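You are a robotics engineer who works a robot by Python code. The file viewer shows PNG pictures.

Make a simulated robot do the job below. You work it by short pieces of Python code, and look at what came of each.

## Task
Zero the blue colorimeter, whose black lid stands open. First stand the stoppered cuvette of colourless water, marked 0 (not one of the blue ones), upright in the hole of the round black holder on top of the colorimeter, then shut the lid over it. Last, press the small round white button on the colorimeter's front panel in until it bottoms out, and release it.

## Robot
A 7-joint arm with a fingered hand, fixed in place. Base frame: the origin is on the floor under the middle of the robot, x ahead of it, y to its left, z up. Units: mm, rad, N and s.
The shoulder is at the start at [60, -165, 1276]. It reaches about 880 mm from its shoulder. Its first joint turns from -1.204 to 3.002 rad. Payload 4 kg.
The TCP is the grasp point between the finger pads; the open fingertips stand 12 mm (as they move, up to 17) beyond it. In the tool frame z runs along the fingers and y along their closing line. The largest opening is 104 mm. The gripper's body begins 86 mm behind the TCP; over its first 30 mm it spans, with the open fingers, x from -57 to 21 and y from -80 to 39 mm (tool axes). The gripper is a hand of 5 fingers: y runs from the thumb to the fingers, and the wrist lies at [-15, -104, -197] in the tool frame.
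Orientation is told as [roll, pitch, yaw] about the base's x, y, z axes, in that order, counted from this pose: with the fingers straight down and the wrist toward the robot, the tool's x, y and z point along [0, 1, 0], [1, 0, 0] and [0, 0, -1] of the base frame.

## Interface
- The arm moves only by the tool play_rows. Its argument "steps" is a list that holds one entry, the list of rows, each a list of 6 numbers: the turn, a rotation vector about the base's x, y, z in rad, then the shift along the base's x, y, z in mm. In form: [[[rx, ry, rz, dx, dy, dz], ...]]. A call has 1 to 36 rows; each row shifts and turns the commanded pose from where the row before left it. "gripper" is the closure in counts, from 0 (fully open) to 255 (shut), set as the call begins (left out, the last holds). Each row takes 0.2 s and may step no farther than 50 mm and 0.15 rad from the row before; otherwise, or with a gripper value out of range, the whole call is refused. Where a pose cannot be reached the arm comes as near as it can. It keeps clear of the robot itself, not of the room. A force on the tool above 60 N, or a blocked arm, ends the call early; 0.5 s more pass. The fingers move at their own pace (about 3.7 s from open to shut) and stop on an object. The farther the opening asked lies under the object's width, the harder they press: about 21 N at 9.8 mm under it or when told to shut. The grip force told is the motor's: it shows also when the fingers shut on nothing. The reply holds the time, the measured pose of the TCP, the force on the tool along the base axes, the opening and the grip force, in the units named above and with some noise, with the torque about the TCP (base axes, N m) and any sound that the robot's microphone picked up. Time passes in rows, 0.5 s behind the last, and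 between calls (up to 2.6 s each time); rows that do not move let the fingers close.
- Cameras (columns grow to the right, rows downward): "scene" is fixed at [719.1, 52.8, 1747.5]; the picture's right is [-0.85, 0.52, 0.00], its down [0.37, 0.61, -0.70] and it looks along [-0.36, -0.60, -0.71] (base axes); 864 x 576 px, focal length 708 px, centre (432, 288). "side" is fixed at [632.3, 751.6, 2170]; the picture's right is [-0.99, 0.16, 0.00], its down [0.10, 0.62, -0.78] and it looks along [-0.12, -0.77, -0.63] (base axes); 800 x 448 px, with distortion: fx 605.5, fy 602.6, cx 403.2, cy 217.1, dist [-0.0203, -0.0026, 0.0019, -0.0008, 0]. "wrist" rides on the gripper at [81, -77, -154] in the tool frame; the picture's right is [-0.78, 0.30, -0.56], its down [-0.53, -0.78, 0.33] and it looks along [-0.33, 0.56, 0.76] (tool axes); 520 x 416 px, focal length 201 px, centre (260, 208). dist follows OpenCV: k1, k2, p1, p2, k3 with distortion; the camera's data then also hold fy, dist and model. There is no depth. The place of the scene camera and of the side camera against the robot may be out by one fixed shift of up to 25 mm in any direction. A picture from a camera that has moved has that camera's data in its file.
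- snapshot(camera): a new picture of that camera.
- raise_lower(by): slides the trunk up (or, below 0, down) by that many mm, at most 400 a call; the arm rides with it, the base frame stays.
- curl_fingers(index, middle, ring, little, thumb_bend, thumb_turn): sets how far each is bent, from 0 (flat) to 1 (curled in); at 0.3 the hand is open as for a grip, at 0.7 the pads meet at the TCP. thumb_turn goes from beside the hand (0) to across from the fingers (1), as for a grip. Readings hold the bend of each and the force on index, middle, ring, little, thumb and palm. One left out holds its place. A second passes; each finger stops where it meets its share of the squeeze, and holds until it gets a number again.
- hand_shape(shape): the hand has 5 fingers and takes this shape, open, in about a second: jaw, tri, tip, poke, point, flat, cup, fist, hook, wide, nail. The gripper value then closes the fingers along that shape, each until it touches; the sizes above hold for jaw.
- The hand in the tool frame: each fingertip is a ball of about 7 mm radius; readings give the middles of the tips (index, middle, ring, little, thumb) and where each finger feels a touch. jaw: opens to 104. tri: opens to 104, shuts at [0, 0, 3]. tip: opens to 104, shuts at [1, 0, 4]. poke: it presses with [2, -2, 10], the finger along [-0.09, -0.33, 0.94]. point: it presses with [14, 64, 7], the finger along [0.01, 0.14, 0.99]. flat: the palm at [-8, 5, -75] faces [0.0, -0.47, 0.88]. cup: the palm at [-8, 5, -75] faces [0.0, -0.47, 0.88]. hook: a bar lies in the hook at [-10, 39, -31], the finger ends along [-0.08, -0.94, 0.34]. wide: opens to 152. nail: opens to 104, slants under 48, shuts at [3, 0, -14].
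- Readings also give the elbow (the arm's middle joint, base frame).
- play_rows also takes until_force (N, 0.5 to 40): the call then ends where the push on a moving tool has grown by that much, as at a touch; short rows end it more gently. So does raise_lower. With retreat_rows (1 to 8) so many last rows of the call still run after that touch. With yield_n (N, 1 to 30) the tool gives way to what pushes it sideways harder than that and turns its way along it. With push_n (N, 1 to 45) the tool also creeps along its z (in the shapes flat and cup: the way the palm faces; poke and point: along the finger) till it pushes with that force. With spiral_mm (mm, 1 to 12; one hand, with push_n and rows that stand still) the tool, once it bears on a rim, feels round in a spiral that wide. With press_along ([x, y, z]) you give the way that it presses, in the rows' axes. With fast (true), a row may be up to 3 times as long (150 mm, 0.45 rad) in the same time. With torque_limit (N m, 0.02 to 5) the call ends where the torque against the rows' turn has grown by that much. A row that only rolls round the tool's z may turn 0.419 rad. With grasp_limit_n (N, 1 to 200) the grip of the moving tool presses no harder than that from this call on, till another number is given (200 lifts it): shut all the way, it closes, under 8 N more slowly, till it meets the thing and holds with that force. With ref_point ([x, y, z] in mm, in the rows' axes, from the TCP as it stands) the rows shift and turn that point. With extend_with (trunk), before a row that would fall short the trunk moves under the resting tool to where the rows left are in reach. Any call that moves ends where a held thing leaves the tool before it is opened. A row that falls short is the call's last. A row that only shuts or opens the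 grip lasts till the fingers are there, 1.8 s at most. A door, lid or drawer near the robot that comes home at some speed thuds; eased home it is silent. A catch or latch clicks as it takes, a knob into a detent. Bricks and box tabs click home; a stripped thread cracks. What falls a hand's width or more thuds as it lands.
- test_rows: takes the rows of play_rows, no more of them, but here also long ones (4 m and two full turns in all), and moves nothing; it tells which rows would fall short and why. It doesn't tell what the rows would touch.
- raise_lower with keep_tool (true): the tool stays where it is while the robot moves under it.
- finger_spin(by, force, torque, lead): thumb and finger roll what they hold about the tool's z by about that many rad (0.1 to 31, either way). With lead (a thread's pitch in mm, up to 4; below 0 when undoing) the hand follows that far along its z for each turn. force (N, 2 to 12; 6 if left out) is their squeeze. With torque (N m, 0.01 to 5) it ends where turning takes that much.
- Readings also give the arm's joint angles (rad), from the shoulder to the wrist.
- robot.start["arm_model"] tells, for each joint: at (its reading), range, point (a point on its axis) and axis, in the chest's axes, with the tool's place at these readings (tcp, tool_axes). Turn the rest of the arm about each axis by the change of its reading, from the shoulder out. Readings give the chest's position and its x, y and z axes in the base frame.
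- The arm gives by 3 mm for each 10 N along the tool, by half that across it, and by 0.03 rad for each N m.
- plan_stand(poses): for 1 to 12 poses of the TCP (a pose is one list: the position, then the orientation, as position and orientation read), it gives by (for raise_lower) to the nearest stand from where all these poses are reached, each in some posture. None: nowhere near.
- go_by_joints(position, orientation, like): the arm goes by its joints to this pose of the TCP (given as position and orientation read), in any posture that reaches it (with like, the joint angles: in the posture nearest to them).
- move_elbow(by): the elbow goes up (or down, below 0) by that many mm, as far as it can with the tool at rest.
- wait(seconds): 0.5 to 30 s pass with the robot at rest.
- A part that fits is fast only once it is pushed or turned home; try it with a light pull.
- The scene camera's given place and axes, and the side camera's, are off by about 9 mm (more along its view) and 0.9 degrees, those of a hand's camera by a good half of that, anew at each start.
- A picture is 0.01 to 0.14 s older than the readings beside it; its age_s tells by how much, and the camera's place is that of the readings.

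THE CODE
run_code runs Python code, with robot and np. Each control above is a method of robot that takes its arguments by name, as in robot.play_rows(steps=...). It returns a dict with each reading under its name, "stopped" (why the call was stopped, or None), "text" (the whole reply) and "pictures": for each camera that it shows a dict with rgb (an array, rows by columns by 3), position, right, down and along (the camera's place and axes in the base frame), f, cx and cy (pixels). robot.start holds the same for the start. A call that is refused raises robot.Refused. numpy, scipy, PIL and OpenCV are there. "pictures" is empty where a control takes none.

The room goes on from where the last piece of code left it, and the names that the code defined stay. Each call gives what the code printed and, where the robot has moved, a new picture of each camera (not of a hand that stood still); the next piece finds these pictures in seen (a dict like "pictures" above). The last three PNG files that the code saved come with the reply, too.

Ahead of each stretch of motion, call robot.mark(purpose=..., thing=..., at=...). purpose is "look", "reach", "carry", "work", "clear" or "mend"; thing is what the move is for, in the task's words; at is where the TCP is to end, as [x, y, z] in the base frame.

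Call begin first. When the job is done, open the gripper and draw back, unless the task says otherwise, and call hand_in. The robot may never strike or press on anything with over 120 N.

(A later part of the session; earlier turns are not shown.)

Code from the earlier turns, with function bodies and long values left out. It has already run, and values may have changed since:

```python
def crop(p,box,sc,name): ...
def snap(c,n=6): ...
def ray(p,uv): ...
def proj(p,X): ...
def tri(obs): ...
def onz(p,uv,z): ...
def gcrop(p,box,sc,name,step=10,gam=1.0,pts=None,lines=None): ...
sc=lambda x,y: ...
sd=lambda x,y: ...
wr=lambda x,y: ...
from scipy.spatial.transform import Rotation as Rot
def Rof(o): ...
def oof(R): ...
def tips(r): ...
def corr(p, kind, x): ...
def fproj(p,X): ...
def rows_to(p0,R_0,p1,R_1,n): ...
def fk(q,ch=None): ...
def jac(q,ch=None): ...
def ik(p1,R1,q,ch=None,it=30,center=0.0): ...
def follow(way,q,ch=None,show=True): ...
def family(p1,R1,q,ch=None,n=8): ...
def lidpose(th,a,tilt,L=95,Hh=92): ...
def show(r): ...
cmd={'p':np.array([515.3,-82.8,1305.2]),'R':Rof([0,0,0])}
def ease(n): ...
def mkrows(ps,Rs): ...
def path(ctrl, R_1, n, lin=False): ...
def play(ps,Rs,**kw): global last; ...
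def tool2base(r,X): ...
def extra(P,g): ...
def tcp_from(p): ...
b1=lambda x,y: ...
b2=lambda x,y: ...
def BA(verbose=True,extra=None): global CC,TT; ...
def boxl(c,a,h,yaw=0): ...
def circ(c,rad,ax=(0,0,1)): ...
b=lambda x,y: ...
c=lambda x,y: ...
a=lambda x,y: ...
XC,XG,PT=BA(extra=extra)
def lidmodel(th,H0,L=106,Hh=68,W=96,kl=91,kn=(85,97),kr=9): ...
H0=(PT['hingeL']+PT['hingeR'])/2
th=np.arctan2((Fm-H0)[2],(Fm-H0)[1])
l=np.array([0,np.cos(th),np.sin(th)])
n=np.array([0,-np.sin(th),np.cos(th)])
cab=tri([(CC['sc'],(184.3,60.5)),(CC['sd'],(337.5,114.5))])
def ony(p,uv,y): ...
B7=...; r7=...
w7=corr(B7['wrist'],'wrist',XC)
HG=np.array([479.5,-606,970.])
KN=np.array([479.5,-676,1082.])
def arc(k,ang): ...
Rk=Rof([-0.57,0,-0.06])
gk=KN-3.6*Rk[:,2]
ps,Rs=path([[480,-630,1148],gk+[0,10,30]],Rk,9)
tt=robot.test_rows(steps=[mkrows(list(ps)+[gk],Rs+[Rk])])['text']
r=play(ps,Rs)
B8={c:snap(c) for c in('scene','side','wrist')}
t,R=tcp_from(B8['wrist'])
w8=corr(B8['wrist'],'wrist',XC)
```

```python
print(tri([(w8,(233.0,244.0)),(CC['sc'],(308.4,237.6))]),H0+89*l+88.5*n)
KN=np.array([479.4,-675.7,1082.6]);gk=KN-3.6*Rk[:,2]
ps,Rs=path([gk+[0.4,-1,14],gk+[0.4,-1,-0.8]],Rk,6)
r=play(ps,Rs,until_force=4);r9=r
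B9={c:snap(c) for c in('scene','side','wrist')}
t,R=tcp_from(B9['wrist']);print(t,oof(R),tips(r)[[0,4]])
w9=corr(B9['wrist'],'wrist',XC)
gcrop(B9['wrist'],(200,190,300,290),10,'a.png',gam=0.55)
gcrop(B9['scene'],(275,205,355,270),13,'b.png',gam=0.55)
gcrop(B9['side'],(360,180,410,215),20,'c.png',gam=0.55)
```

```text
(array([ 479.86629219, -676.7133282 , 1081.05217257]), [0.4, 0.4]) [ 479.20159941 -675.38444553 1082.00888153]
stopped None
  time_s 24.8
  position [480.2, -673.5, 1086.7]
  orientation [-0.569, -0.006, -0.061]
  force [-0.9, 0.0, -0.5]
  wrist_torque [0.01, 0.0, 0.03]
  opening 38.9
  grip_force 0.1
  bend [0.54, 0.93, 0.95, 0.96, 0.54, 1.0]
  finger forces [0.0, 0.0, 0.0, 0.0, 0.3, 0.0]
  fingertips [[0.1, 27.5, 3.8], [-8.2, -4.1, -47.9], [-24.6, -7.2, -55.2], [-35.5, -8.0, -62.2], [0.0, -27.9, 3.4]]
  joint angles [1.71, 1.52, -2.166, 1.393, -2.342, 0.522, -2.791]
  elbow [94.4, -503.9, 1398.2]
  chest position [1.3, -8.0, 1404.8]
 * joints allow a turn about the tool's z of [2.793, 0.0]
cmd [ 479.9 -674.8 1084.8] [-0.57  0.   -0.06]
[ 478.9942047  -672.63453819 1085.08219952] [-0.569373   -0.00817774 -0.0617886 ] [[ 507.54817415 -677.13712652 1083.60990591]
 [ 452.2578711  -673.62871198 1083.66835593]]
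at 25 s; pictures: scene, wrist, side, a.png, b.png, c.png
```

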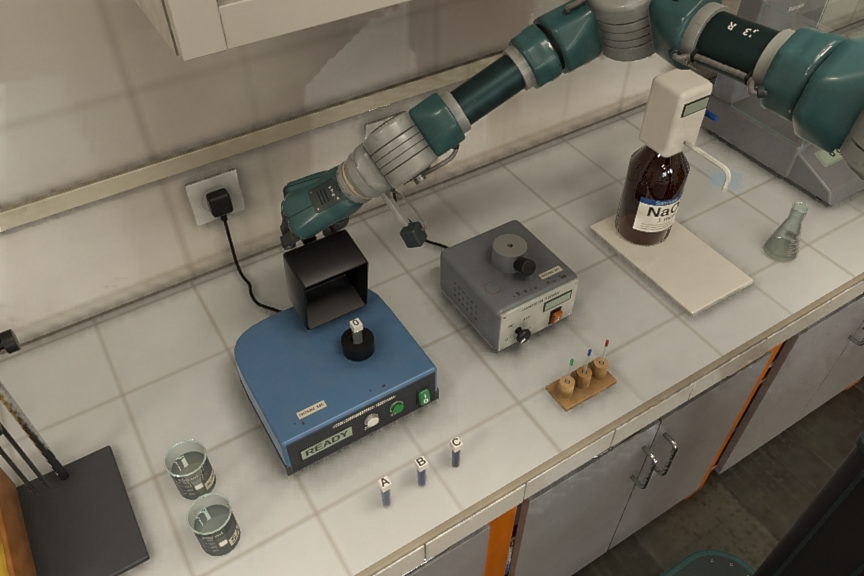

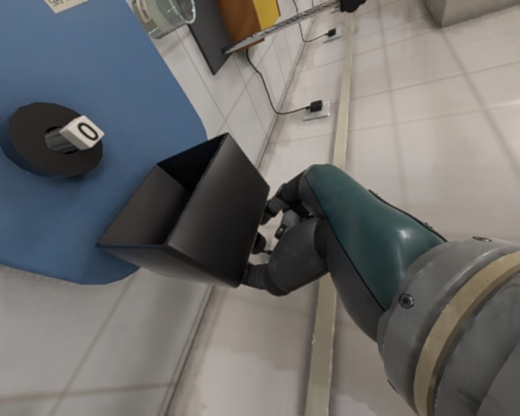

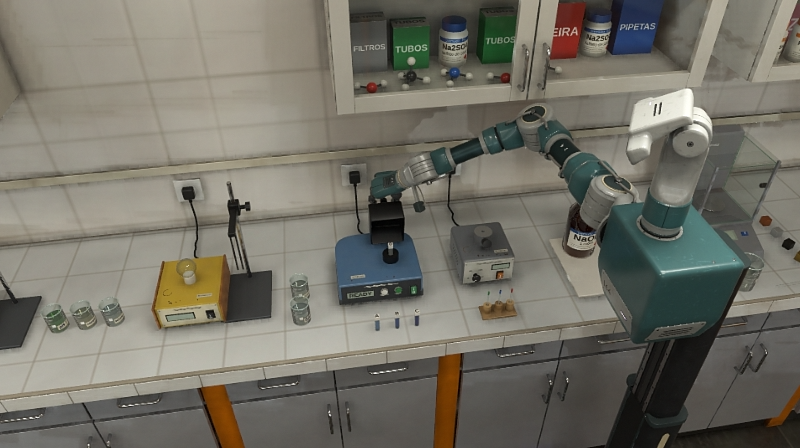

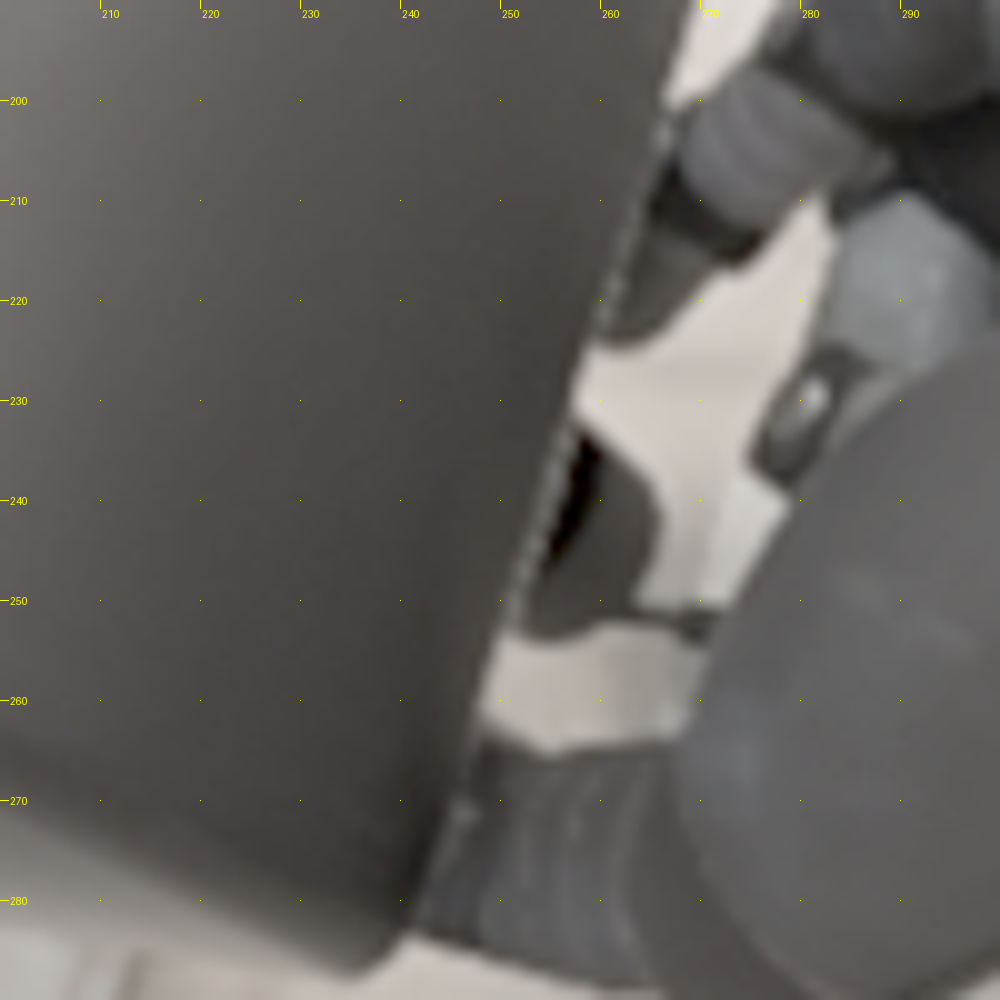

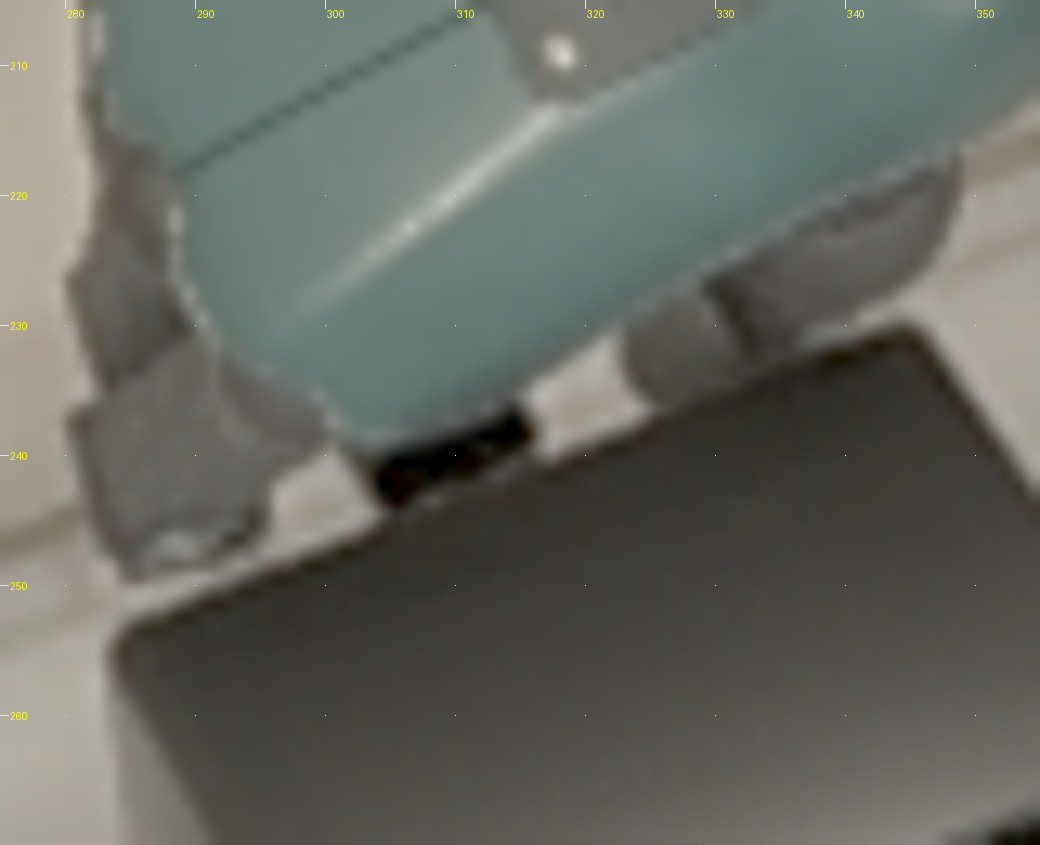

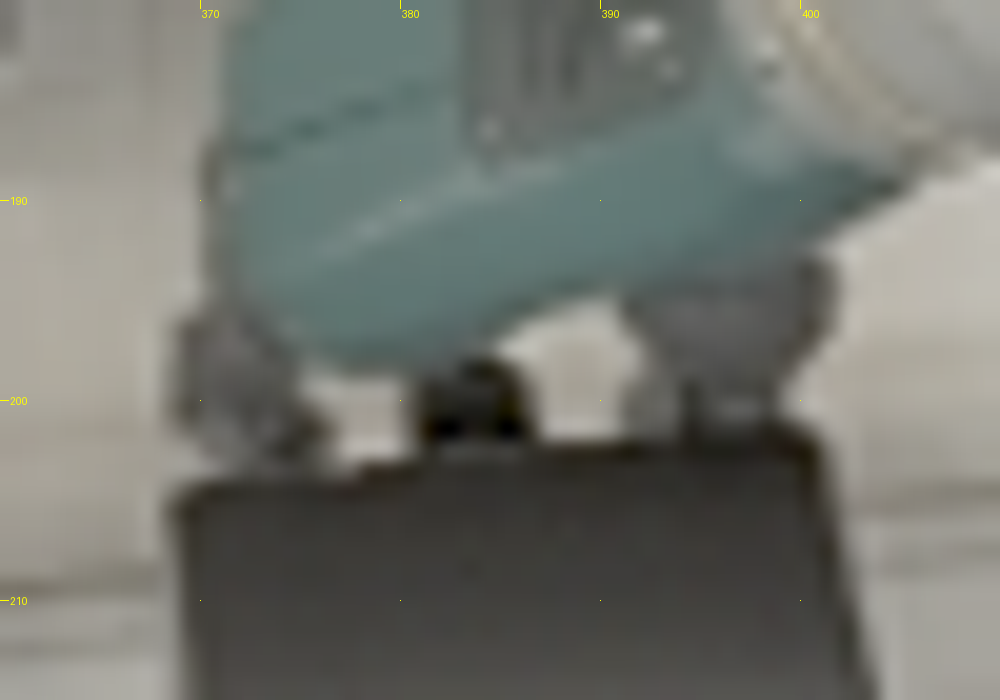

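```python
tg=cmd['p']+[0,-1.5,0]
r=play([tg]*5,[Rk]*5,gripper=255,grasp_limit_n=8);r10=r
B10={c:snap(c) for c in('scene','wrist')}
t,R=tcp_from(B10['wrist']);print(t,oof(R),tips(r)[[0,4]])
gcrop(B10['wrist'],(200,190,300,290),10,'a.png',gam=0.55)
gcrop(B10['scene'],(275,205,355,270),13,'b.png',gam=0.55)
```

```text
stopped None
  time_s 26.3
  position [480.8, -675.5, 1085.6]
  orientation [-0.569, -0.006, -0.061]
  force [1.7, -0.1, 1.3]
  wrist_torque [-0.01, -0.06, -0.03]
  opening 18.1
  grip_force 8.0
  bend [0.63, 0.94, 0.96, 0.97, 0.63, 1.0]
  finger forces [6.5, 0.0, 0.0, 0.0, 5.0, 0.0]
  fingertips [[0.1, 14.2, 4.5], [-7.7, -3.0, -49.0], [-24.9, -7.5, -57.2], [-35.5, -7.8, -62.4], [0.4, -17.0, 3.2]]
  joint angles [1.71, 1.518, -2.164, 1.382, -2.332, 0.515, -2.803]
  elbow [98.0, -502.5, 1401.1]
  chest position [2.5, -6.3, 1404.9]
 * mean force [0.67, -0.1, 0.53]
 * touch [[0.2, 11.2, 5.5], None, None, None, [0.9, -10.7, 3.6]]
 * joints allow a turn about the tool's z of [2.793, 0.0]
cmd [ 479.9 -676.3 1084.8] [-0.57  0.   -0.06]
[ 479.70554771 -674.93673343 1084.91555295] [-0.5695873  -0.00689783 -0.06164999] [[ 494.85368966 -678.7030113  1081.84040887]
 [ 463.7647957  -675.84929807 1082.58672847]]
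at 26 s; pictures: scene, wrist, side, a.png, b.png
```

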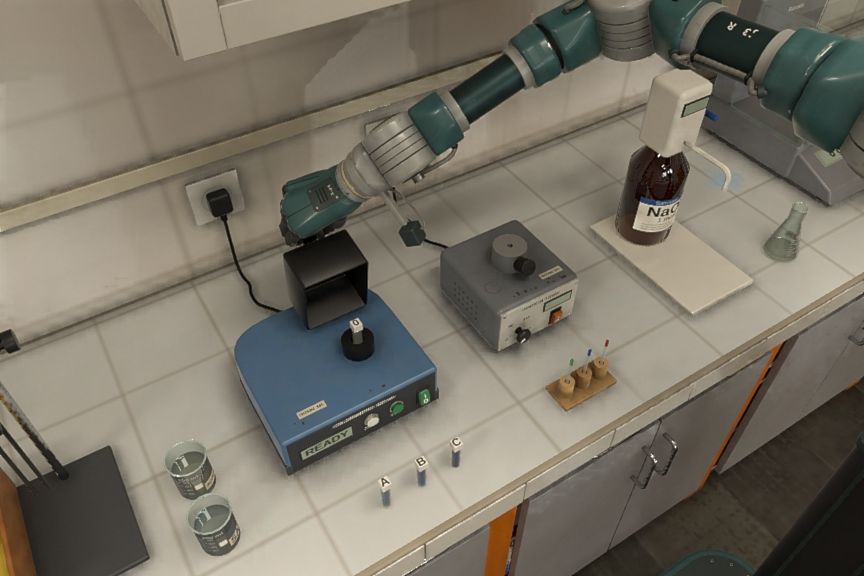

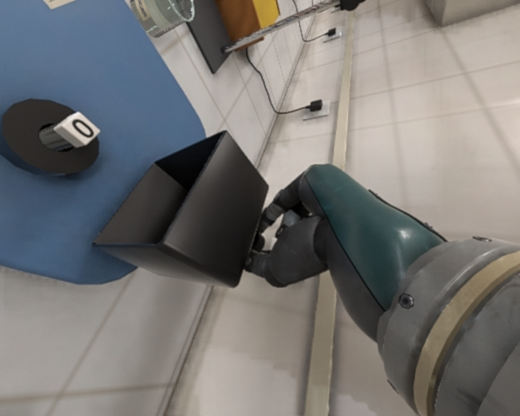

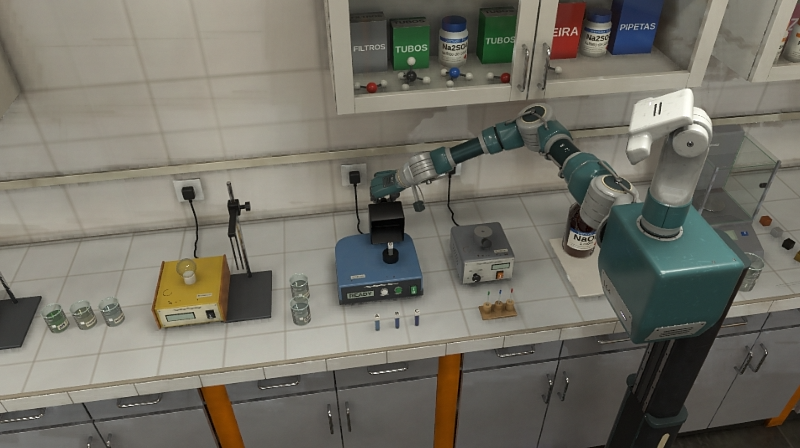

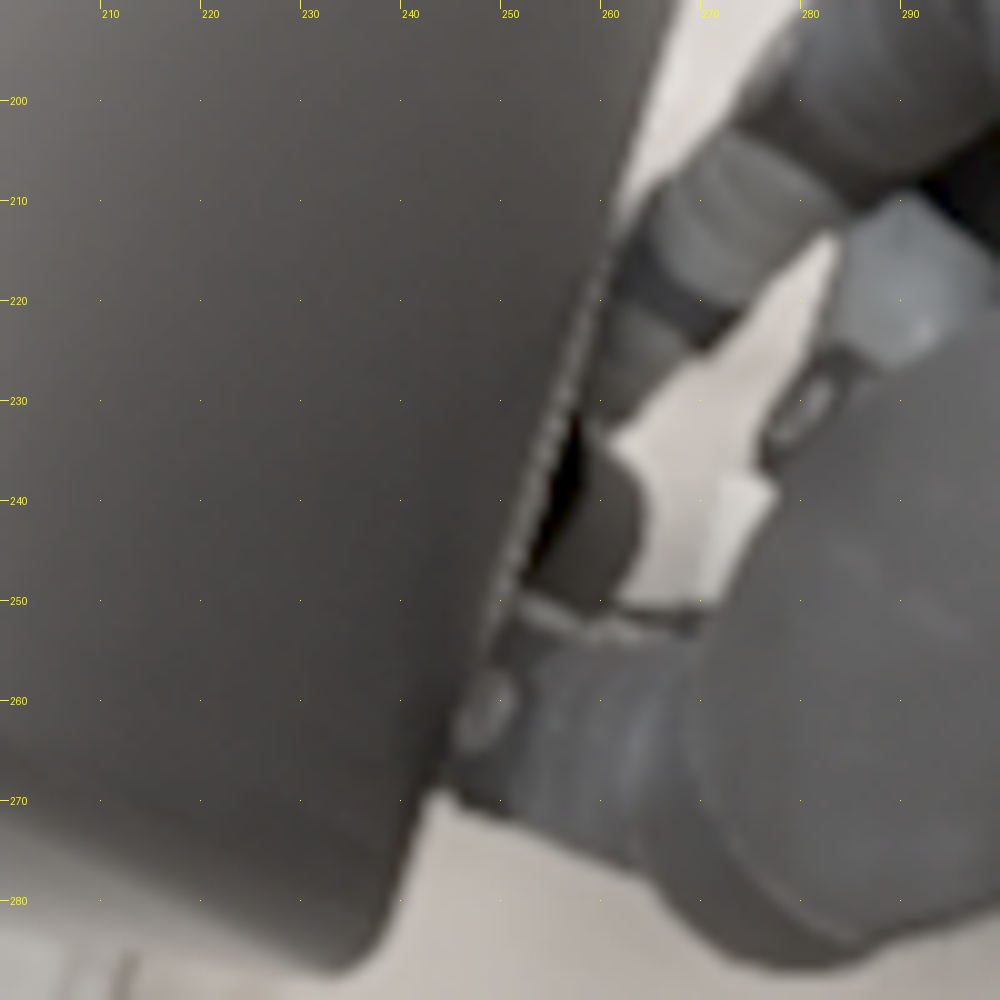

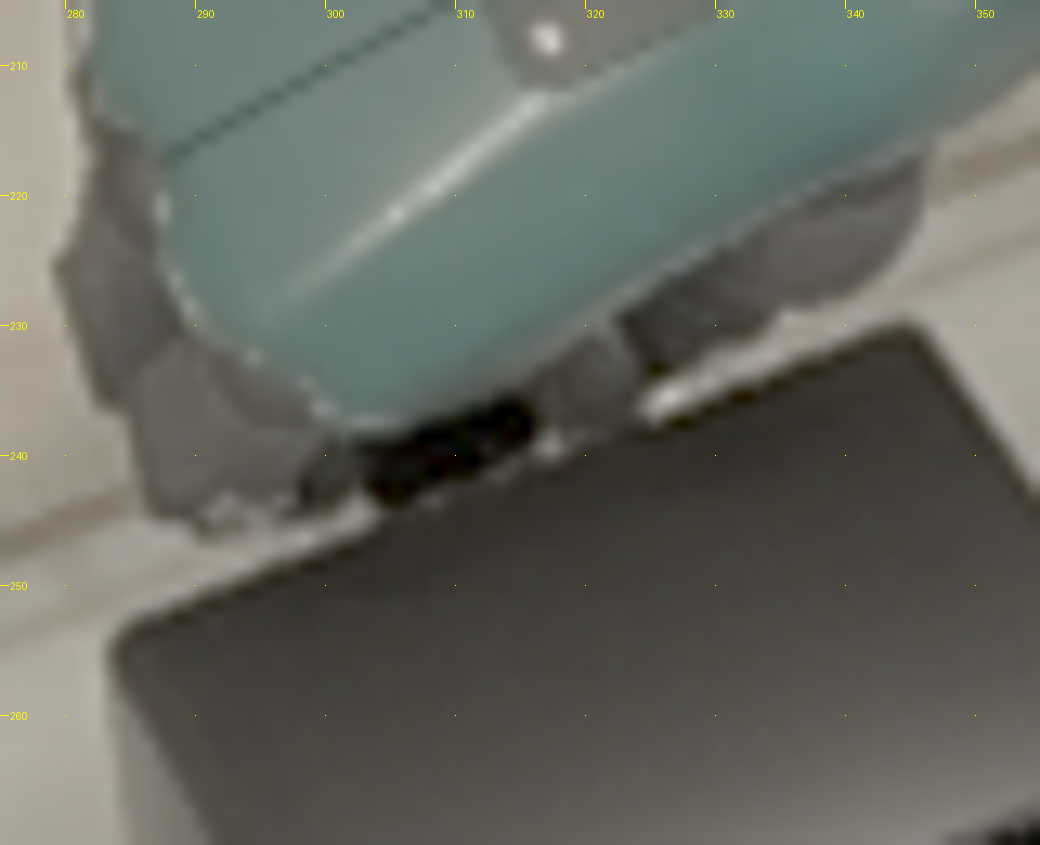

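```python
print('top spot',tri([(CC['w5'],(135.2,186.6)),(CC['sc'],(383.6,385.7))]))
HG=np.array([479.5,-605,970.5]);GT=np.array([0.4,-0.8,4.2])
Rs0=cmd['R'].copy();K0=cmd['p']+Rs0@GT
def lidrows(angs,Ka,Ra,HG):
    ps=[];Rs=[]
    for an in angs:
        Q=Rot.from_rotvec([-an,0,0]).as_matrix()
        R=Q@Ra@Rot.from_rotvec([0,an,0]).as_matrix()
        ps.append(HG+Q@(Ka-HG)-R@GT);Rs.append(R)
    return ps,Rs
ps,Rs=lidrows(np.radians(82)*ease(24)[1:],K0,Rs0,HG)
tt=robot.test_rows(steps=[mkrows(ps,Rs)])['text'];print(tt,ps[-1],oof(Rs[-1]));assert tt.startswith('every')
robot.mark(purpose='work',thing='black lid, shut it over the cuvette',at=ps[-1].round(1).tolist())
ps,Rs=lidrows(np.radians(48)*ease(12)[1:],K0,Rs0,HG)
r=play(ps,Rs);r11=r
B11={c:snap(c) for c in('scene','side','wrist')}
t,R=tcp_from(B11['wrist']);print(t,oof(R))
def lid_at(an,HG):
    Q=Rot.from_rotvec([-an,0,0]).as_matrix()
    return [HG+(L-HG)@Q.T for L in lidmodel(th,H0,Hh=67,kl=89,kn=(83,94),kr=9.7)]
Ls=lid_at(np.radians(48),HG);w11=corr(B11['wrist'],'wrist',XC)
gcrop(B11['wrist'],(60,130,300,330),5,'a.png',gam=0.55,lines=[fproj(w11,L) for L in Ls])
gcrop(B11['scene'],(285,240,415,380),8,'b.png',gam=0.55,lines=[fproj(CC['sc'],L) for L in Ls])
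```

```text
top spot (array([ 481.00341119, -463.38781746,  971.56877493]), [0.1, 0.1])
every row is in reach
fingertips at the last pose, as now bent (base frame): [[494.0, -505.0, 1062.0], [473.0, -482.0, 1109.0], [468.0, -492.0, 1125.0], [466.0, -498.0, 1136.0], [462.0, -504.0, 1060.0]] [ 479.5940967  -503.7522509  1062.11010915] [-0.56975156 -0.05941539 -0.00836023]
stopped None
  time_s 29.4
  position [479.6, -568.5, 1104.9]
  orientation [-0.572, -0.049, -0.046]
  force [2.9, 0.1, 2.0]
  wrist_torque [-0.01, -0.04, 0.0]
  opening 17.5
  grip_force 8.3
  bend [0.64, 1.0, 1.0, 1.0, 0.63, 1.0]
  finger forces [5.9, 0.1, 0.0, 0.0, 3.9, 0.0]
  fingertips [[-0.7, 14.3, 3.8], [-7.4, -2.9, -56.9], [-24.3, -5.2, -64.2], [-35.6, -5.6, -69.1], [0.0, -16.4, 1.7]]
  joint angles [1.693, 1.578, -2.086, 1.77, -2.618, 0.785, -2.498]
  elbow [76.3, -506.6, 1396.3]
  chest position [1.9, -6.0, 1405.0]
 * touch [[-0.1, 9.1, 5.5], None, None, None, [-0.6, -10.4, 4.1]]
 * joints allow a turn about the tool's z of [0.349, -0.175]
cmd [ 479.7 -569.9 1102.6] [-0.569 -0.045 -0.04 ]
[ 480.90061701 -567.46579751 1102.8804526 ] [-0.57162438 -0.04928989 -0.04700615]
at 29 s; pictures: scene, wrist, side, a.png, b.png
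```

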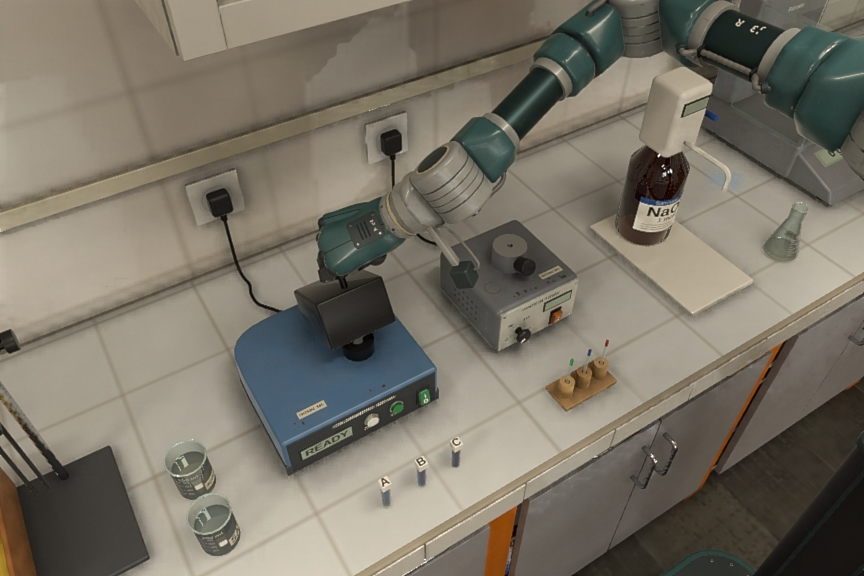

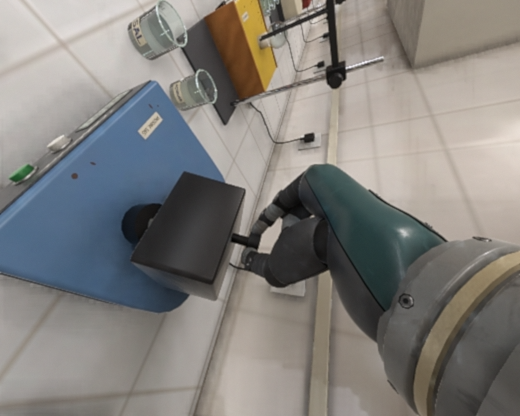

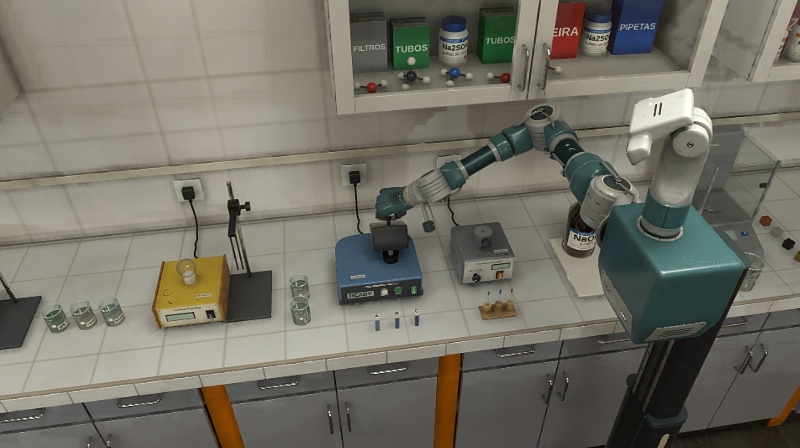

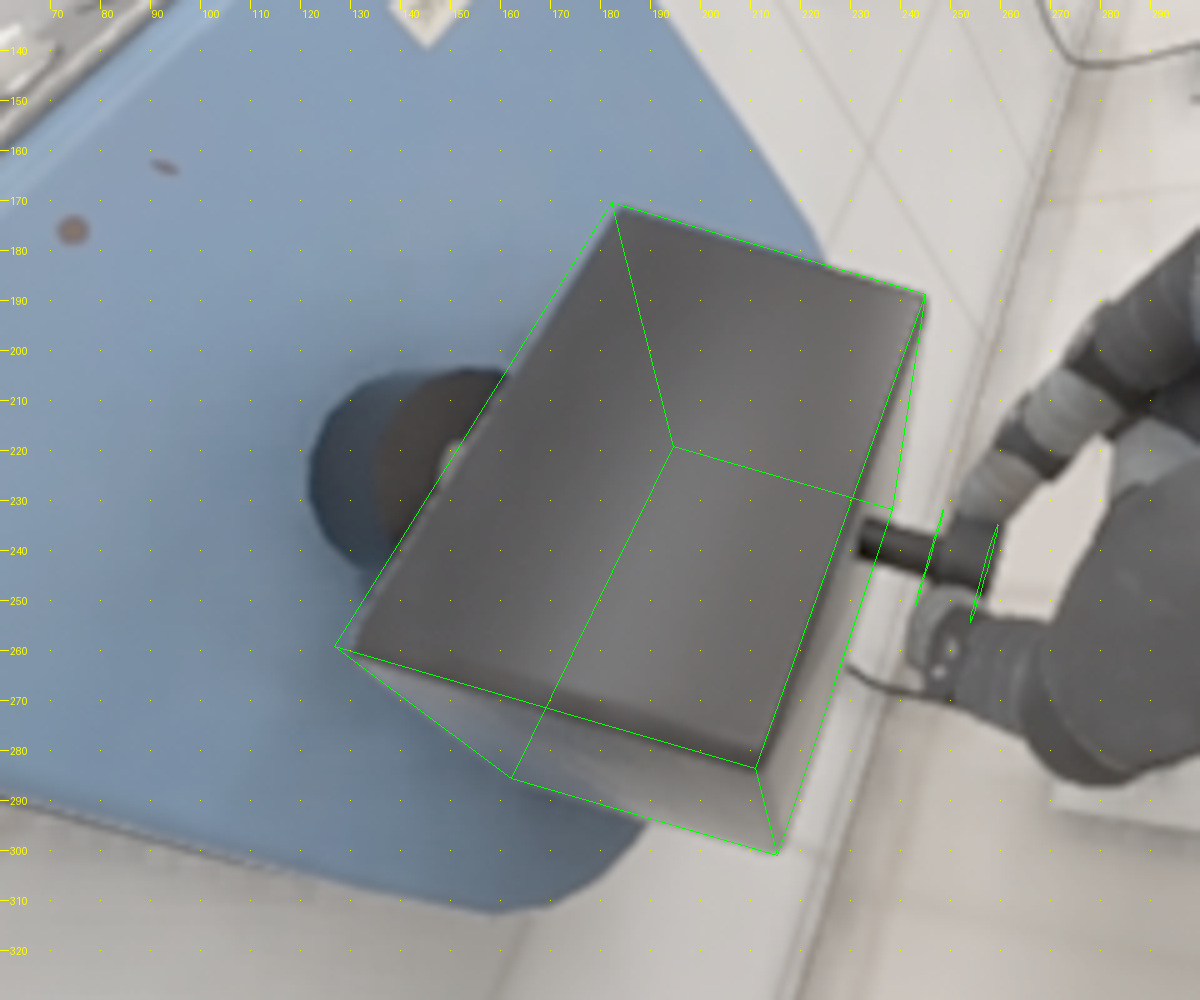

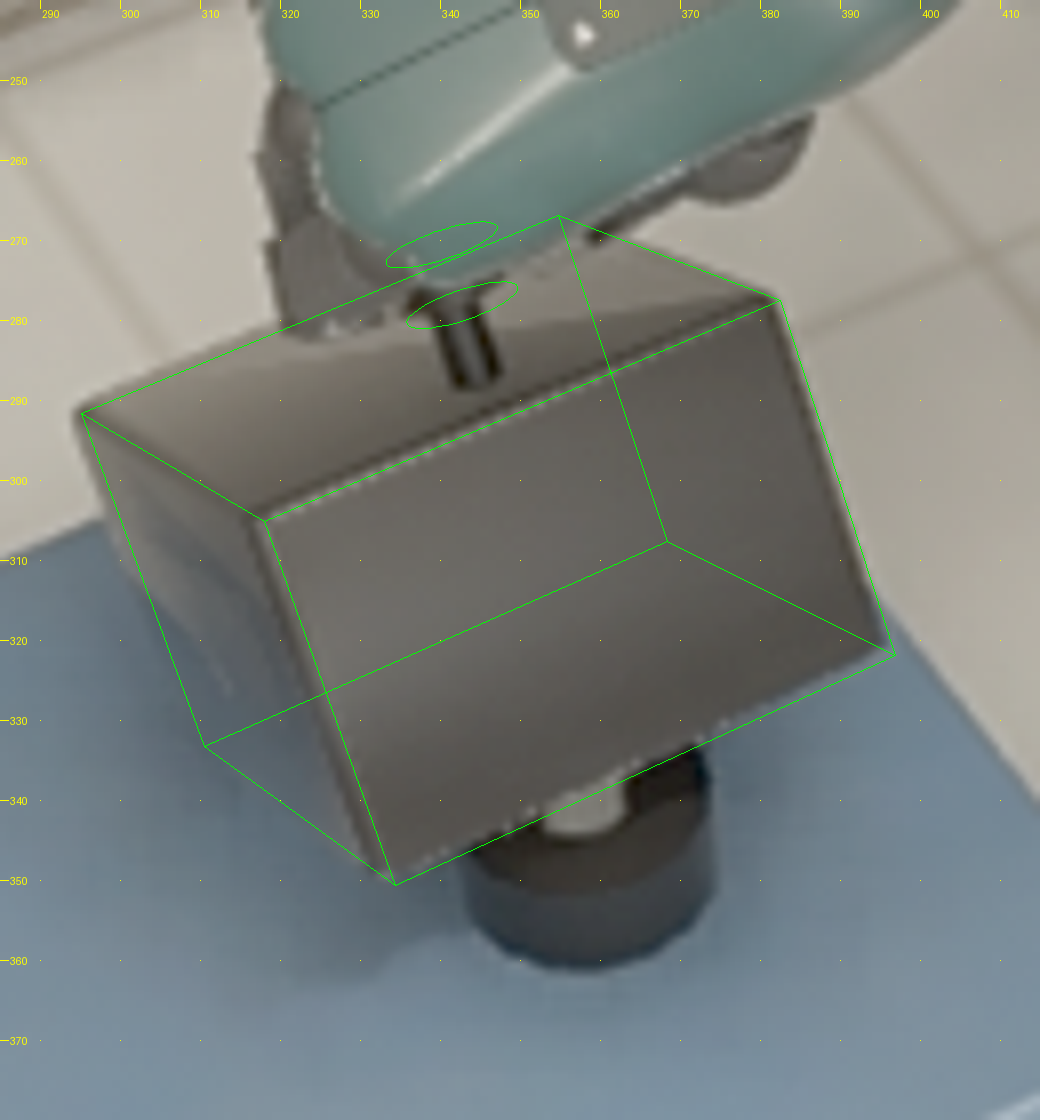

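```python
HG2=np.array([479.5,-603.5,971.]);K1=cmd['p']+cmd['R']@GT
angs=np.radians(np.cumsum([1.2,2.0]+[2.08]*11+[1.6,1.3,1.0,0.9,0.8,0.7,0.7,0.7,0.7,0.7]))
print(np.degrees(angs))
ps,Rs=lidrows(angs,K1,cmd['R'].copy(),HG2)
ps=[p+np.array([0.8,0,0.4])*min(1,(i+1)/5) for i,p in enumerate(ps)]
tt=robot.test_rows(steps=[mkrows(ps,Rs)])['text'];print(tt);assert tt.startswith('every')
r=play(ps,Rs,until_force=4);r12=r
B12={c:snap(c) for c in('scene','side','wrist')}
t,R=tcp_from(B12['wrist']);print(t,oof(R))
Ls=lid_at(th,np.array([479.5,-605,971]));w12=corr(B12['wrist'],'wrist',XC)
gcrop(B12['wrist'],(100,160,300,330),6,'a.png',gam=0.55,lines=[fproj(w12,L) for L in Ls])
gcrop(B12['scene'],(295,260,425,400),8,'b.png',gam=0.55)
```

```text
[ 1.2   3.2   5.28  7.36  9.44 11.52 13.6  15.68 17.76 19.84 21.92 24.   26.08 27.68 28.98 29.98 30.88 31.68 32.38 33.08 33.78 34.48 35.18]
every row is in reach
fingertips at the last pose, as now bent (base frame): [[494.0, -503.0, 1061.0], [474.0, -476.0, 1115.0], [471.0, -487.0, 1130.0], [469.0, -493.0, 1140.0], [464.0, -501.0, 1061.0]]
stopped stopped in row 20: the held thing left the tool; the commanded pose is now the measured one
  time_s 33.5
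  position [479.0, -505.0, 1067.3]
  orientation [-0.569, -0.058, -0.013]
  force [0.5, 0.3, -0.3]
  wrist_torque [0.0, 0.01, 0.02]
  opening 15.3
  grip_force 6.2
  bend [0.7, 0.99, 1.0, 1.0, 0.64, 1.0]
  finger forces [0.7, 0.1, 0.0, 0.0, 0.1, 0.1]
  fingertips [[2.7, 8.0, 1.8], [-9.7, -2.9, -55.5], [-24.6, -5.1, -63.2], [-36.1, -7.6, -67.4], [0.8, -10.5, 0.8]]
  joint angles [1.587, 1.494, -2.119, 1.876, -2.815, 0.859, -2.224]
  elbow [102.4, -503.1, 1393.5]
  chest position [1.9, -6.0, 1404.9]
 * touch [[-2.9, 6.1, 5.1], None, None, None, None]
 * joints allow a turn about the tool's z of [0.0, -0.349]
 * stopped in row 20 the held thing left the tool; the commanded pose is now the measured one
cmd [ 479.  -505.  1067.3] [-0.569 -0.058 -0.013]
[ 479.6191062  -503.48624693 1066.24215506] [-0.56516346 -0.05959855 -0.01249923]
at 34 s; pictures: scene, wrist, side, a.png, b.png
```

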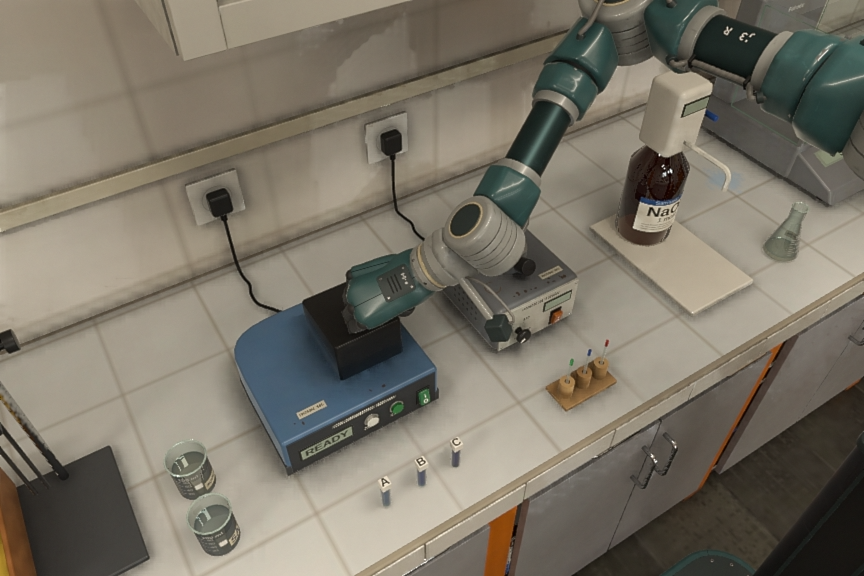

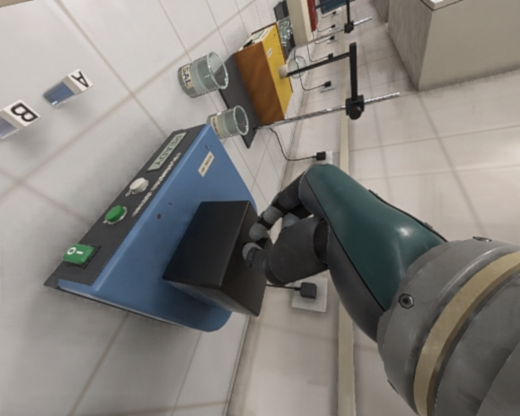

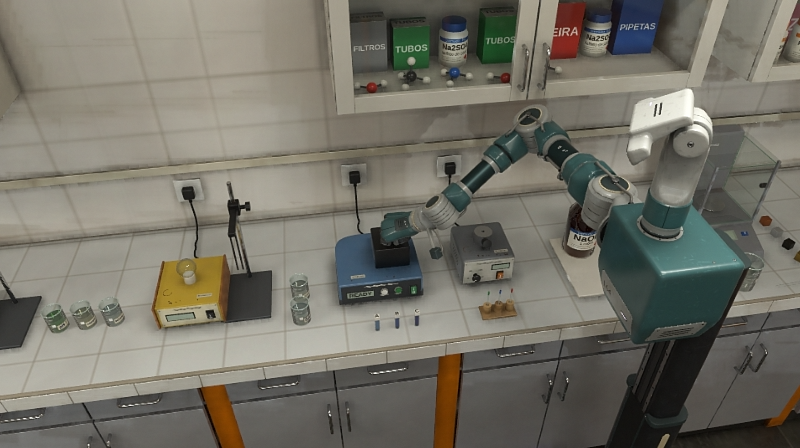

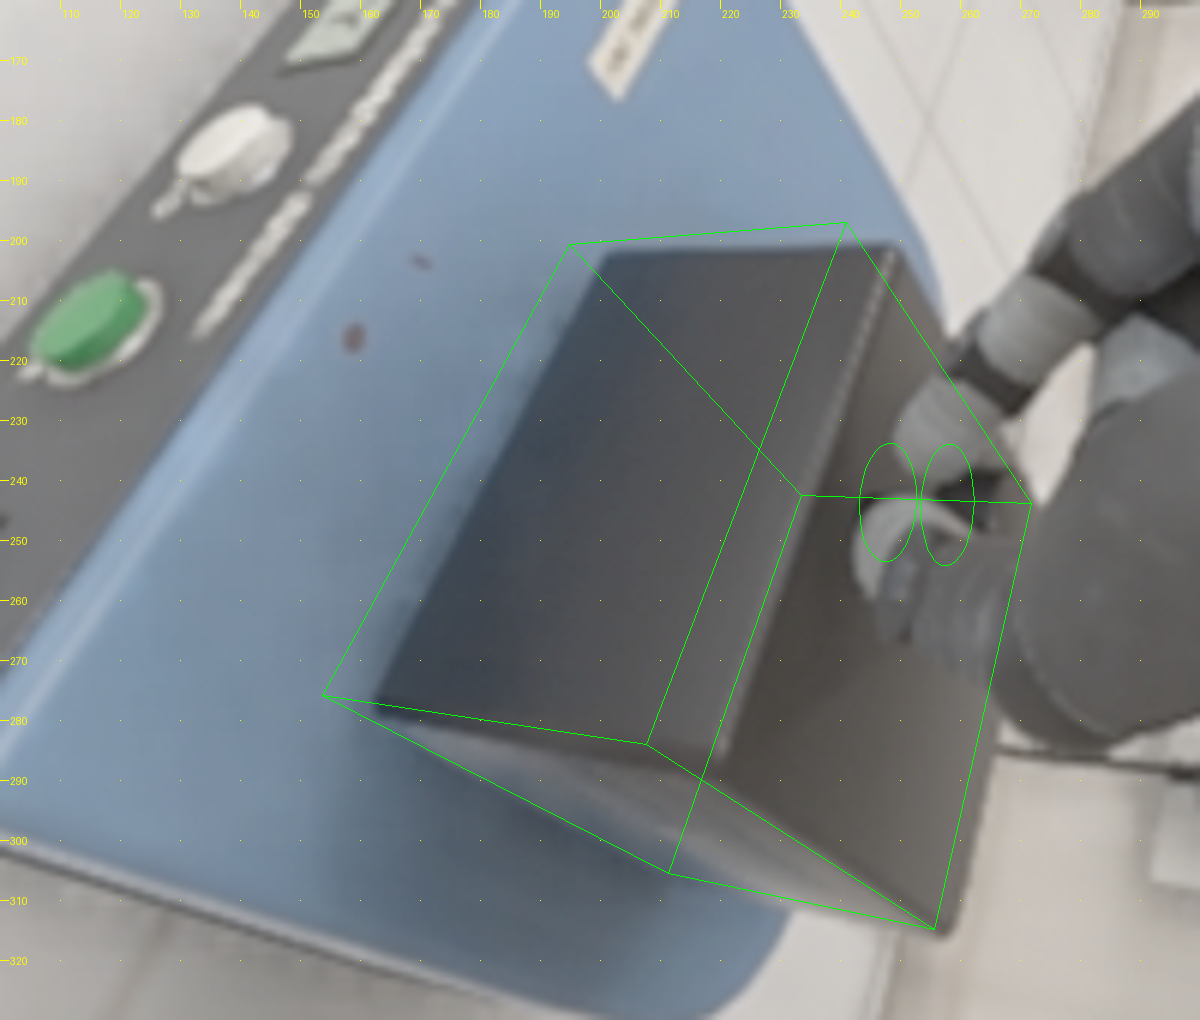

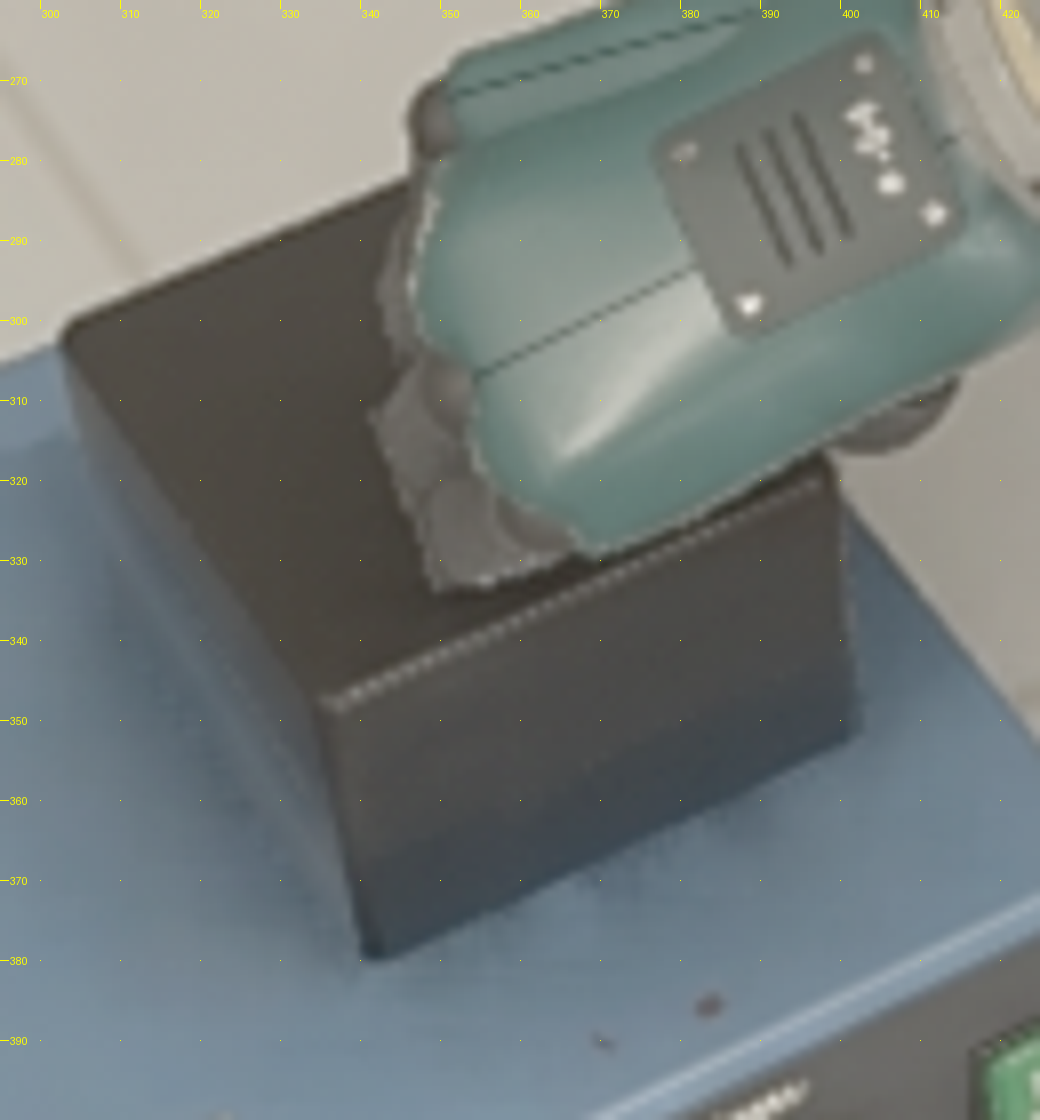

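```python
print(r12['text'])
a=lambda x,y:(100+x/6,160+y/6);b=lambda x,y:(295+x/8,260+y/8)
for k,u,v in(('FBL',a(606,253),b(366,962)),('FBR',a(372,712),b(861,732)),('FTL',a(893,243),b(323,702)),('FTR',a(718,762),b(829,468)),('spot',a(354,338),b(709,1006))):
    X,e=tri([(w12,u),(CC['sc'],v)]);print(k,X.round(1),e)
def onx(p,uv,x):
    o,d=ray(p,uv);return o+d*(x-o[0])/d[0]
print('rear top R',onx(w12,a(950,936),431.3),'front top R',onx(w12,a(718,762),431.3),'front bot R',onx(w12,a(372,712),431.3))
print('rear top L',onx(CC['sc'],b(60,328),527.3),onx(CC['sc'],b(323,702),527.3),onx(CC['sc'],b(366,962),527.3))
gcrop(B12['wrist'],(150,190,290,330),8,'a.png',gam=0.45)
gcrop(B12['side'],(360,215,425,280),14,'b.png',gam=0.5)
```

```text
time_s: 33.5
position: [479.0, -505.0, 1067.3]
orientation: [-0.569, -0.058, -0.013]
force: [0.5, 0.3, -0.3]
wrist_torque: [0.0, 0.01, 0.02]
opening: 15.3
grip_force: 6.2
shape: tip
bend: [0.7, 0.99, 1.0, 1.0, 0.64, 1.0]
finger forces: [0.7, 0.1, 0.0, 0.0, 0.1, 0.1]
fingertips: [[2.7, 8.0, 1.8], [-9.7, -2.9, -55.5], [-24.6, -5.1, -63.2], [-36.1, -7.6, -67.4], [0.8, -10.5, 0.8]]
touch: [[-2.9, 6.1, 5.1], -, -, -, -]
joint angles: [1.587, 1.494, -2.119, 1.876, -2.815, 0.859, -2.224]
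elbow: [102.4, -503.1, 1393.5]
joints allow a turn about the tool's z of: [0.0, -0.349]
trunk travel left (down, up): [-900.0, 10.0]
chest position: [1.9, -6.0, 1404.9]
chest axes: [[1.0, -0.0001, -0.0016], [0.0001, 1.0, 0.004], [0.0016, -0.004, 1.0]]
stopped in row 20: the held thing left the tool; the commanded pose is now the measured one
FBL [ 528.6 -497.6  977.7] [0.6, 0.6]
FBR [ 431.1 -496.8  978.7] [0.3, 0.3]
FTL [ 528.3 -500.2 1045.5] [0.6, 0.6]
FTR [ 432.5 -501.  1045.5] [0.3, 0.3]
spot [ 481.4 -462.2  972.8] [0.2, 0.2]
rear top R [ 431.3        -603.03404938 1040.48959379] front top R [ 431.3        -495.5278271  1049.20084679] front bot R [ 431.3        -498.16330499  977.44104437]
rear top L [ 527.3        -607.42807376 1037.49523591] [ 527.3        -502.9661723  1042.81279261] [ 527.3        -501.7307207   973.05235666]
at 34 s; pictures: a.png, b.png
```

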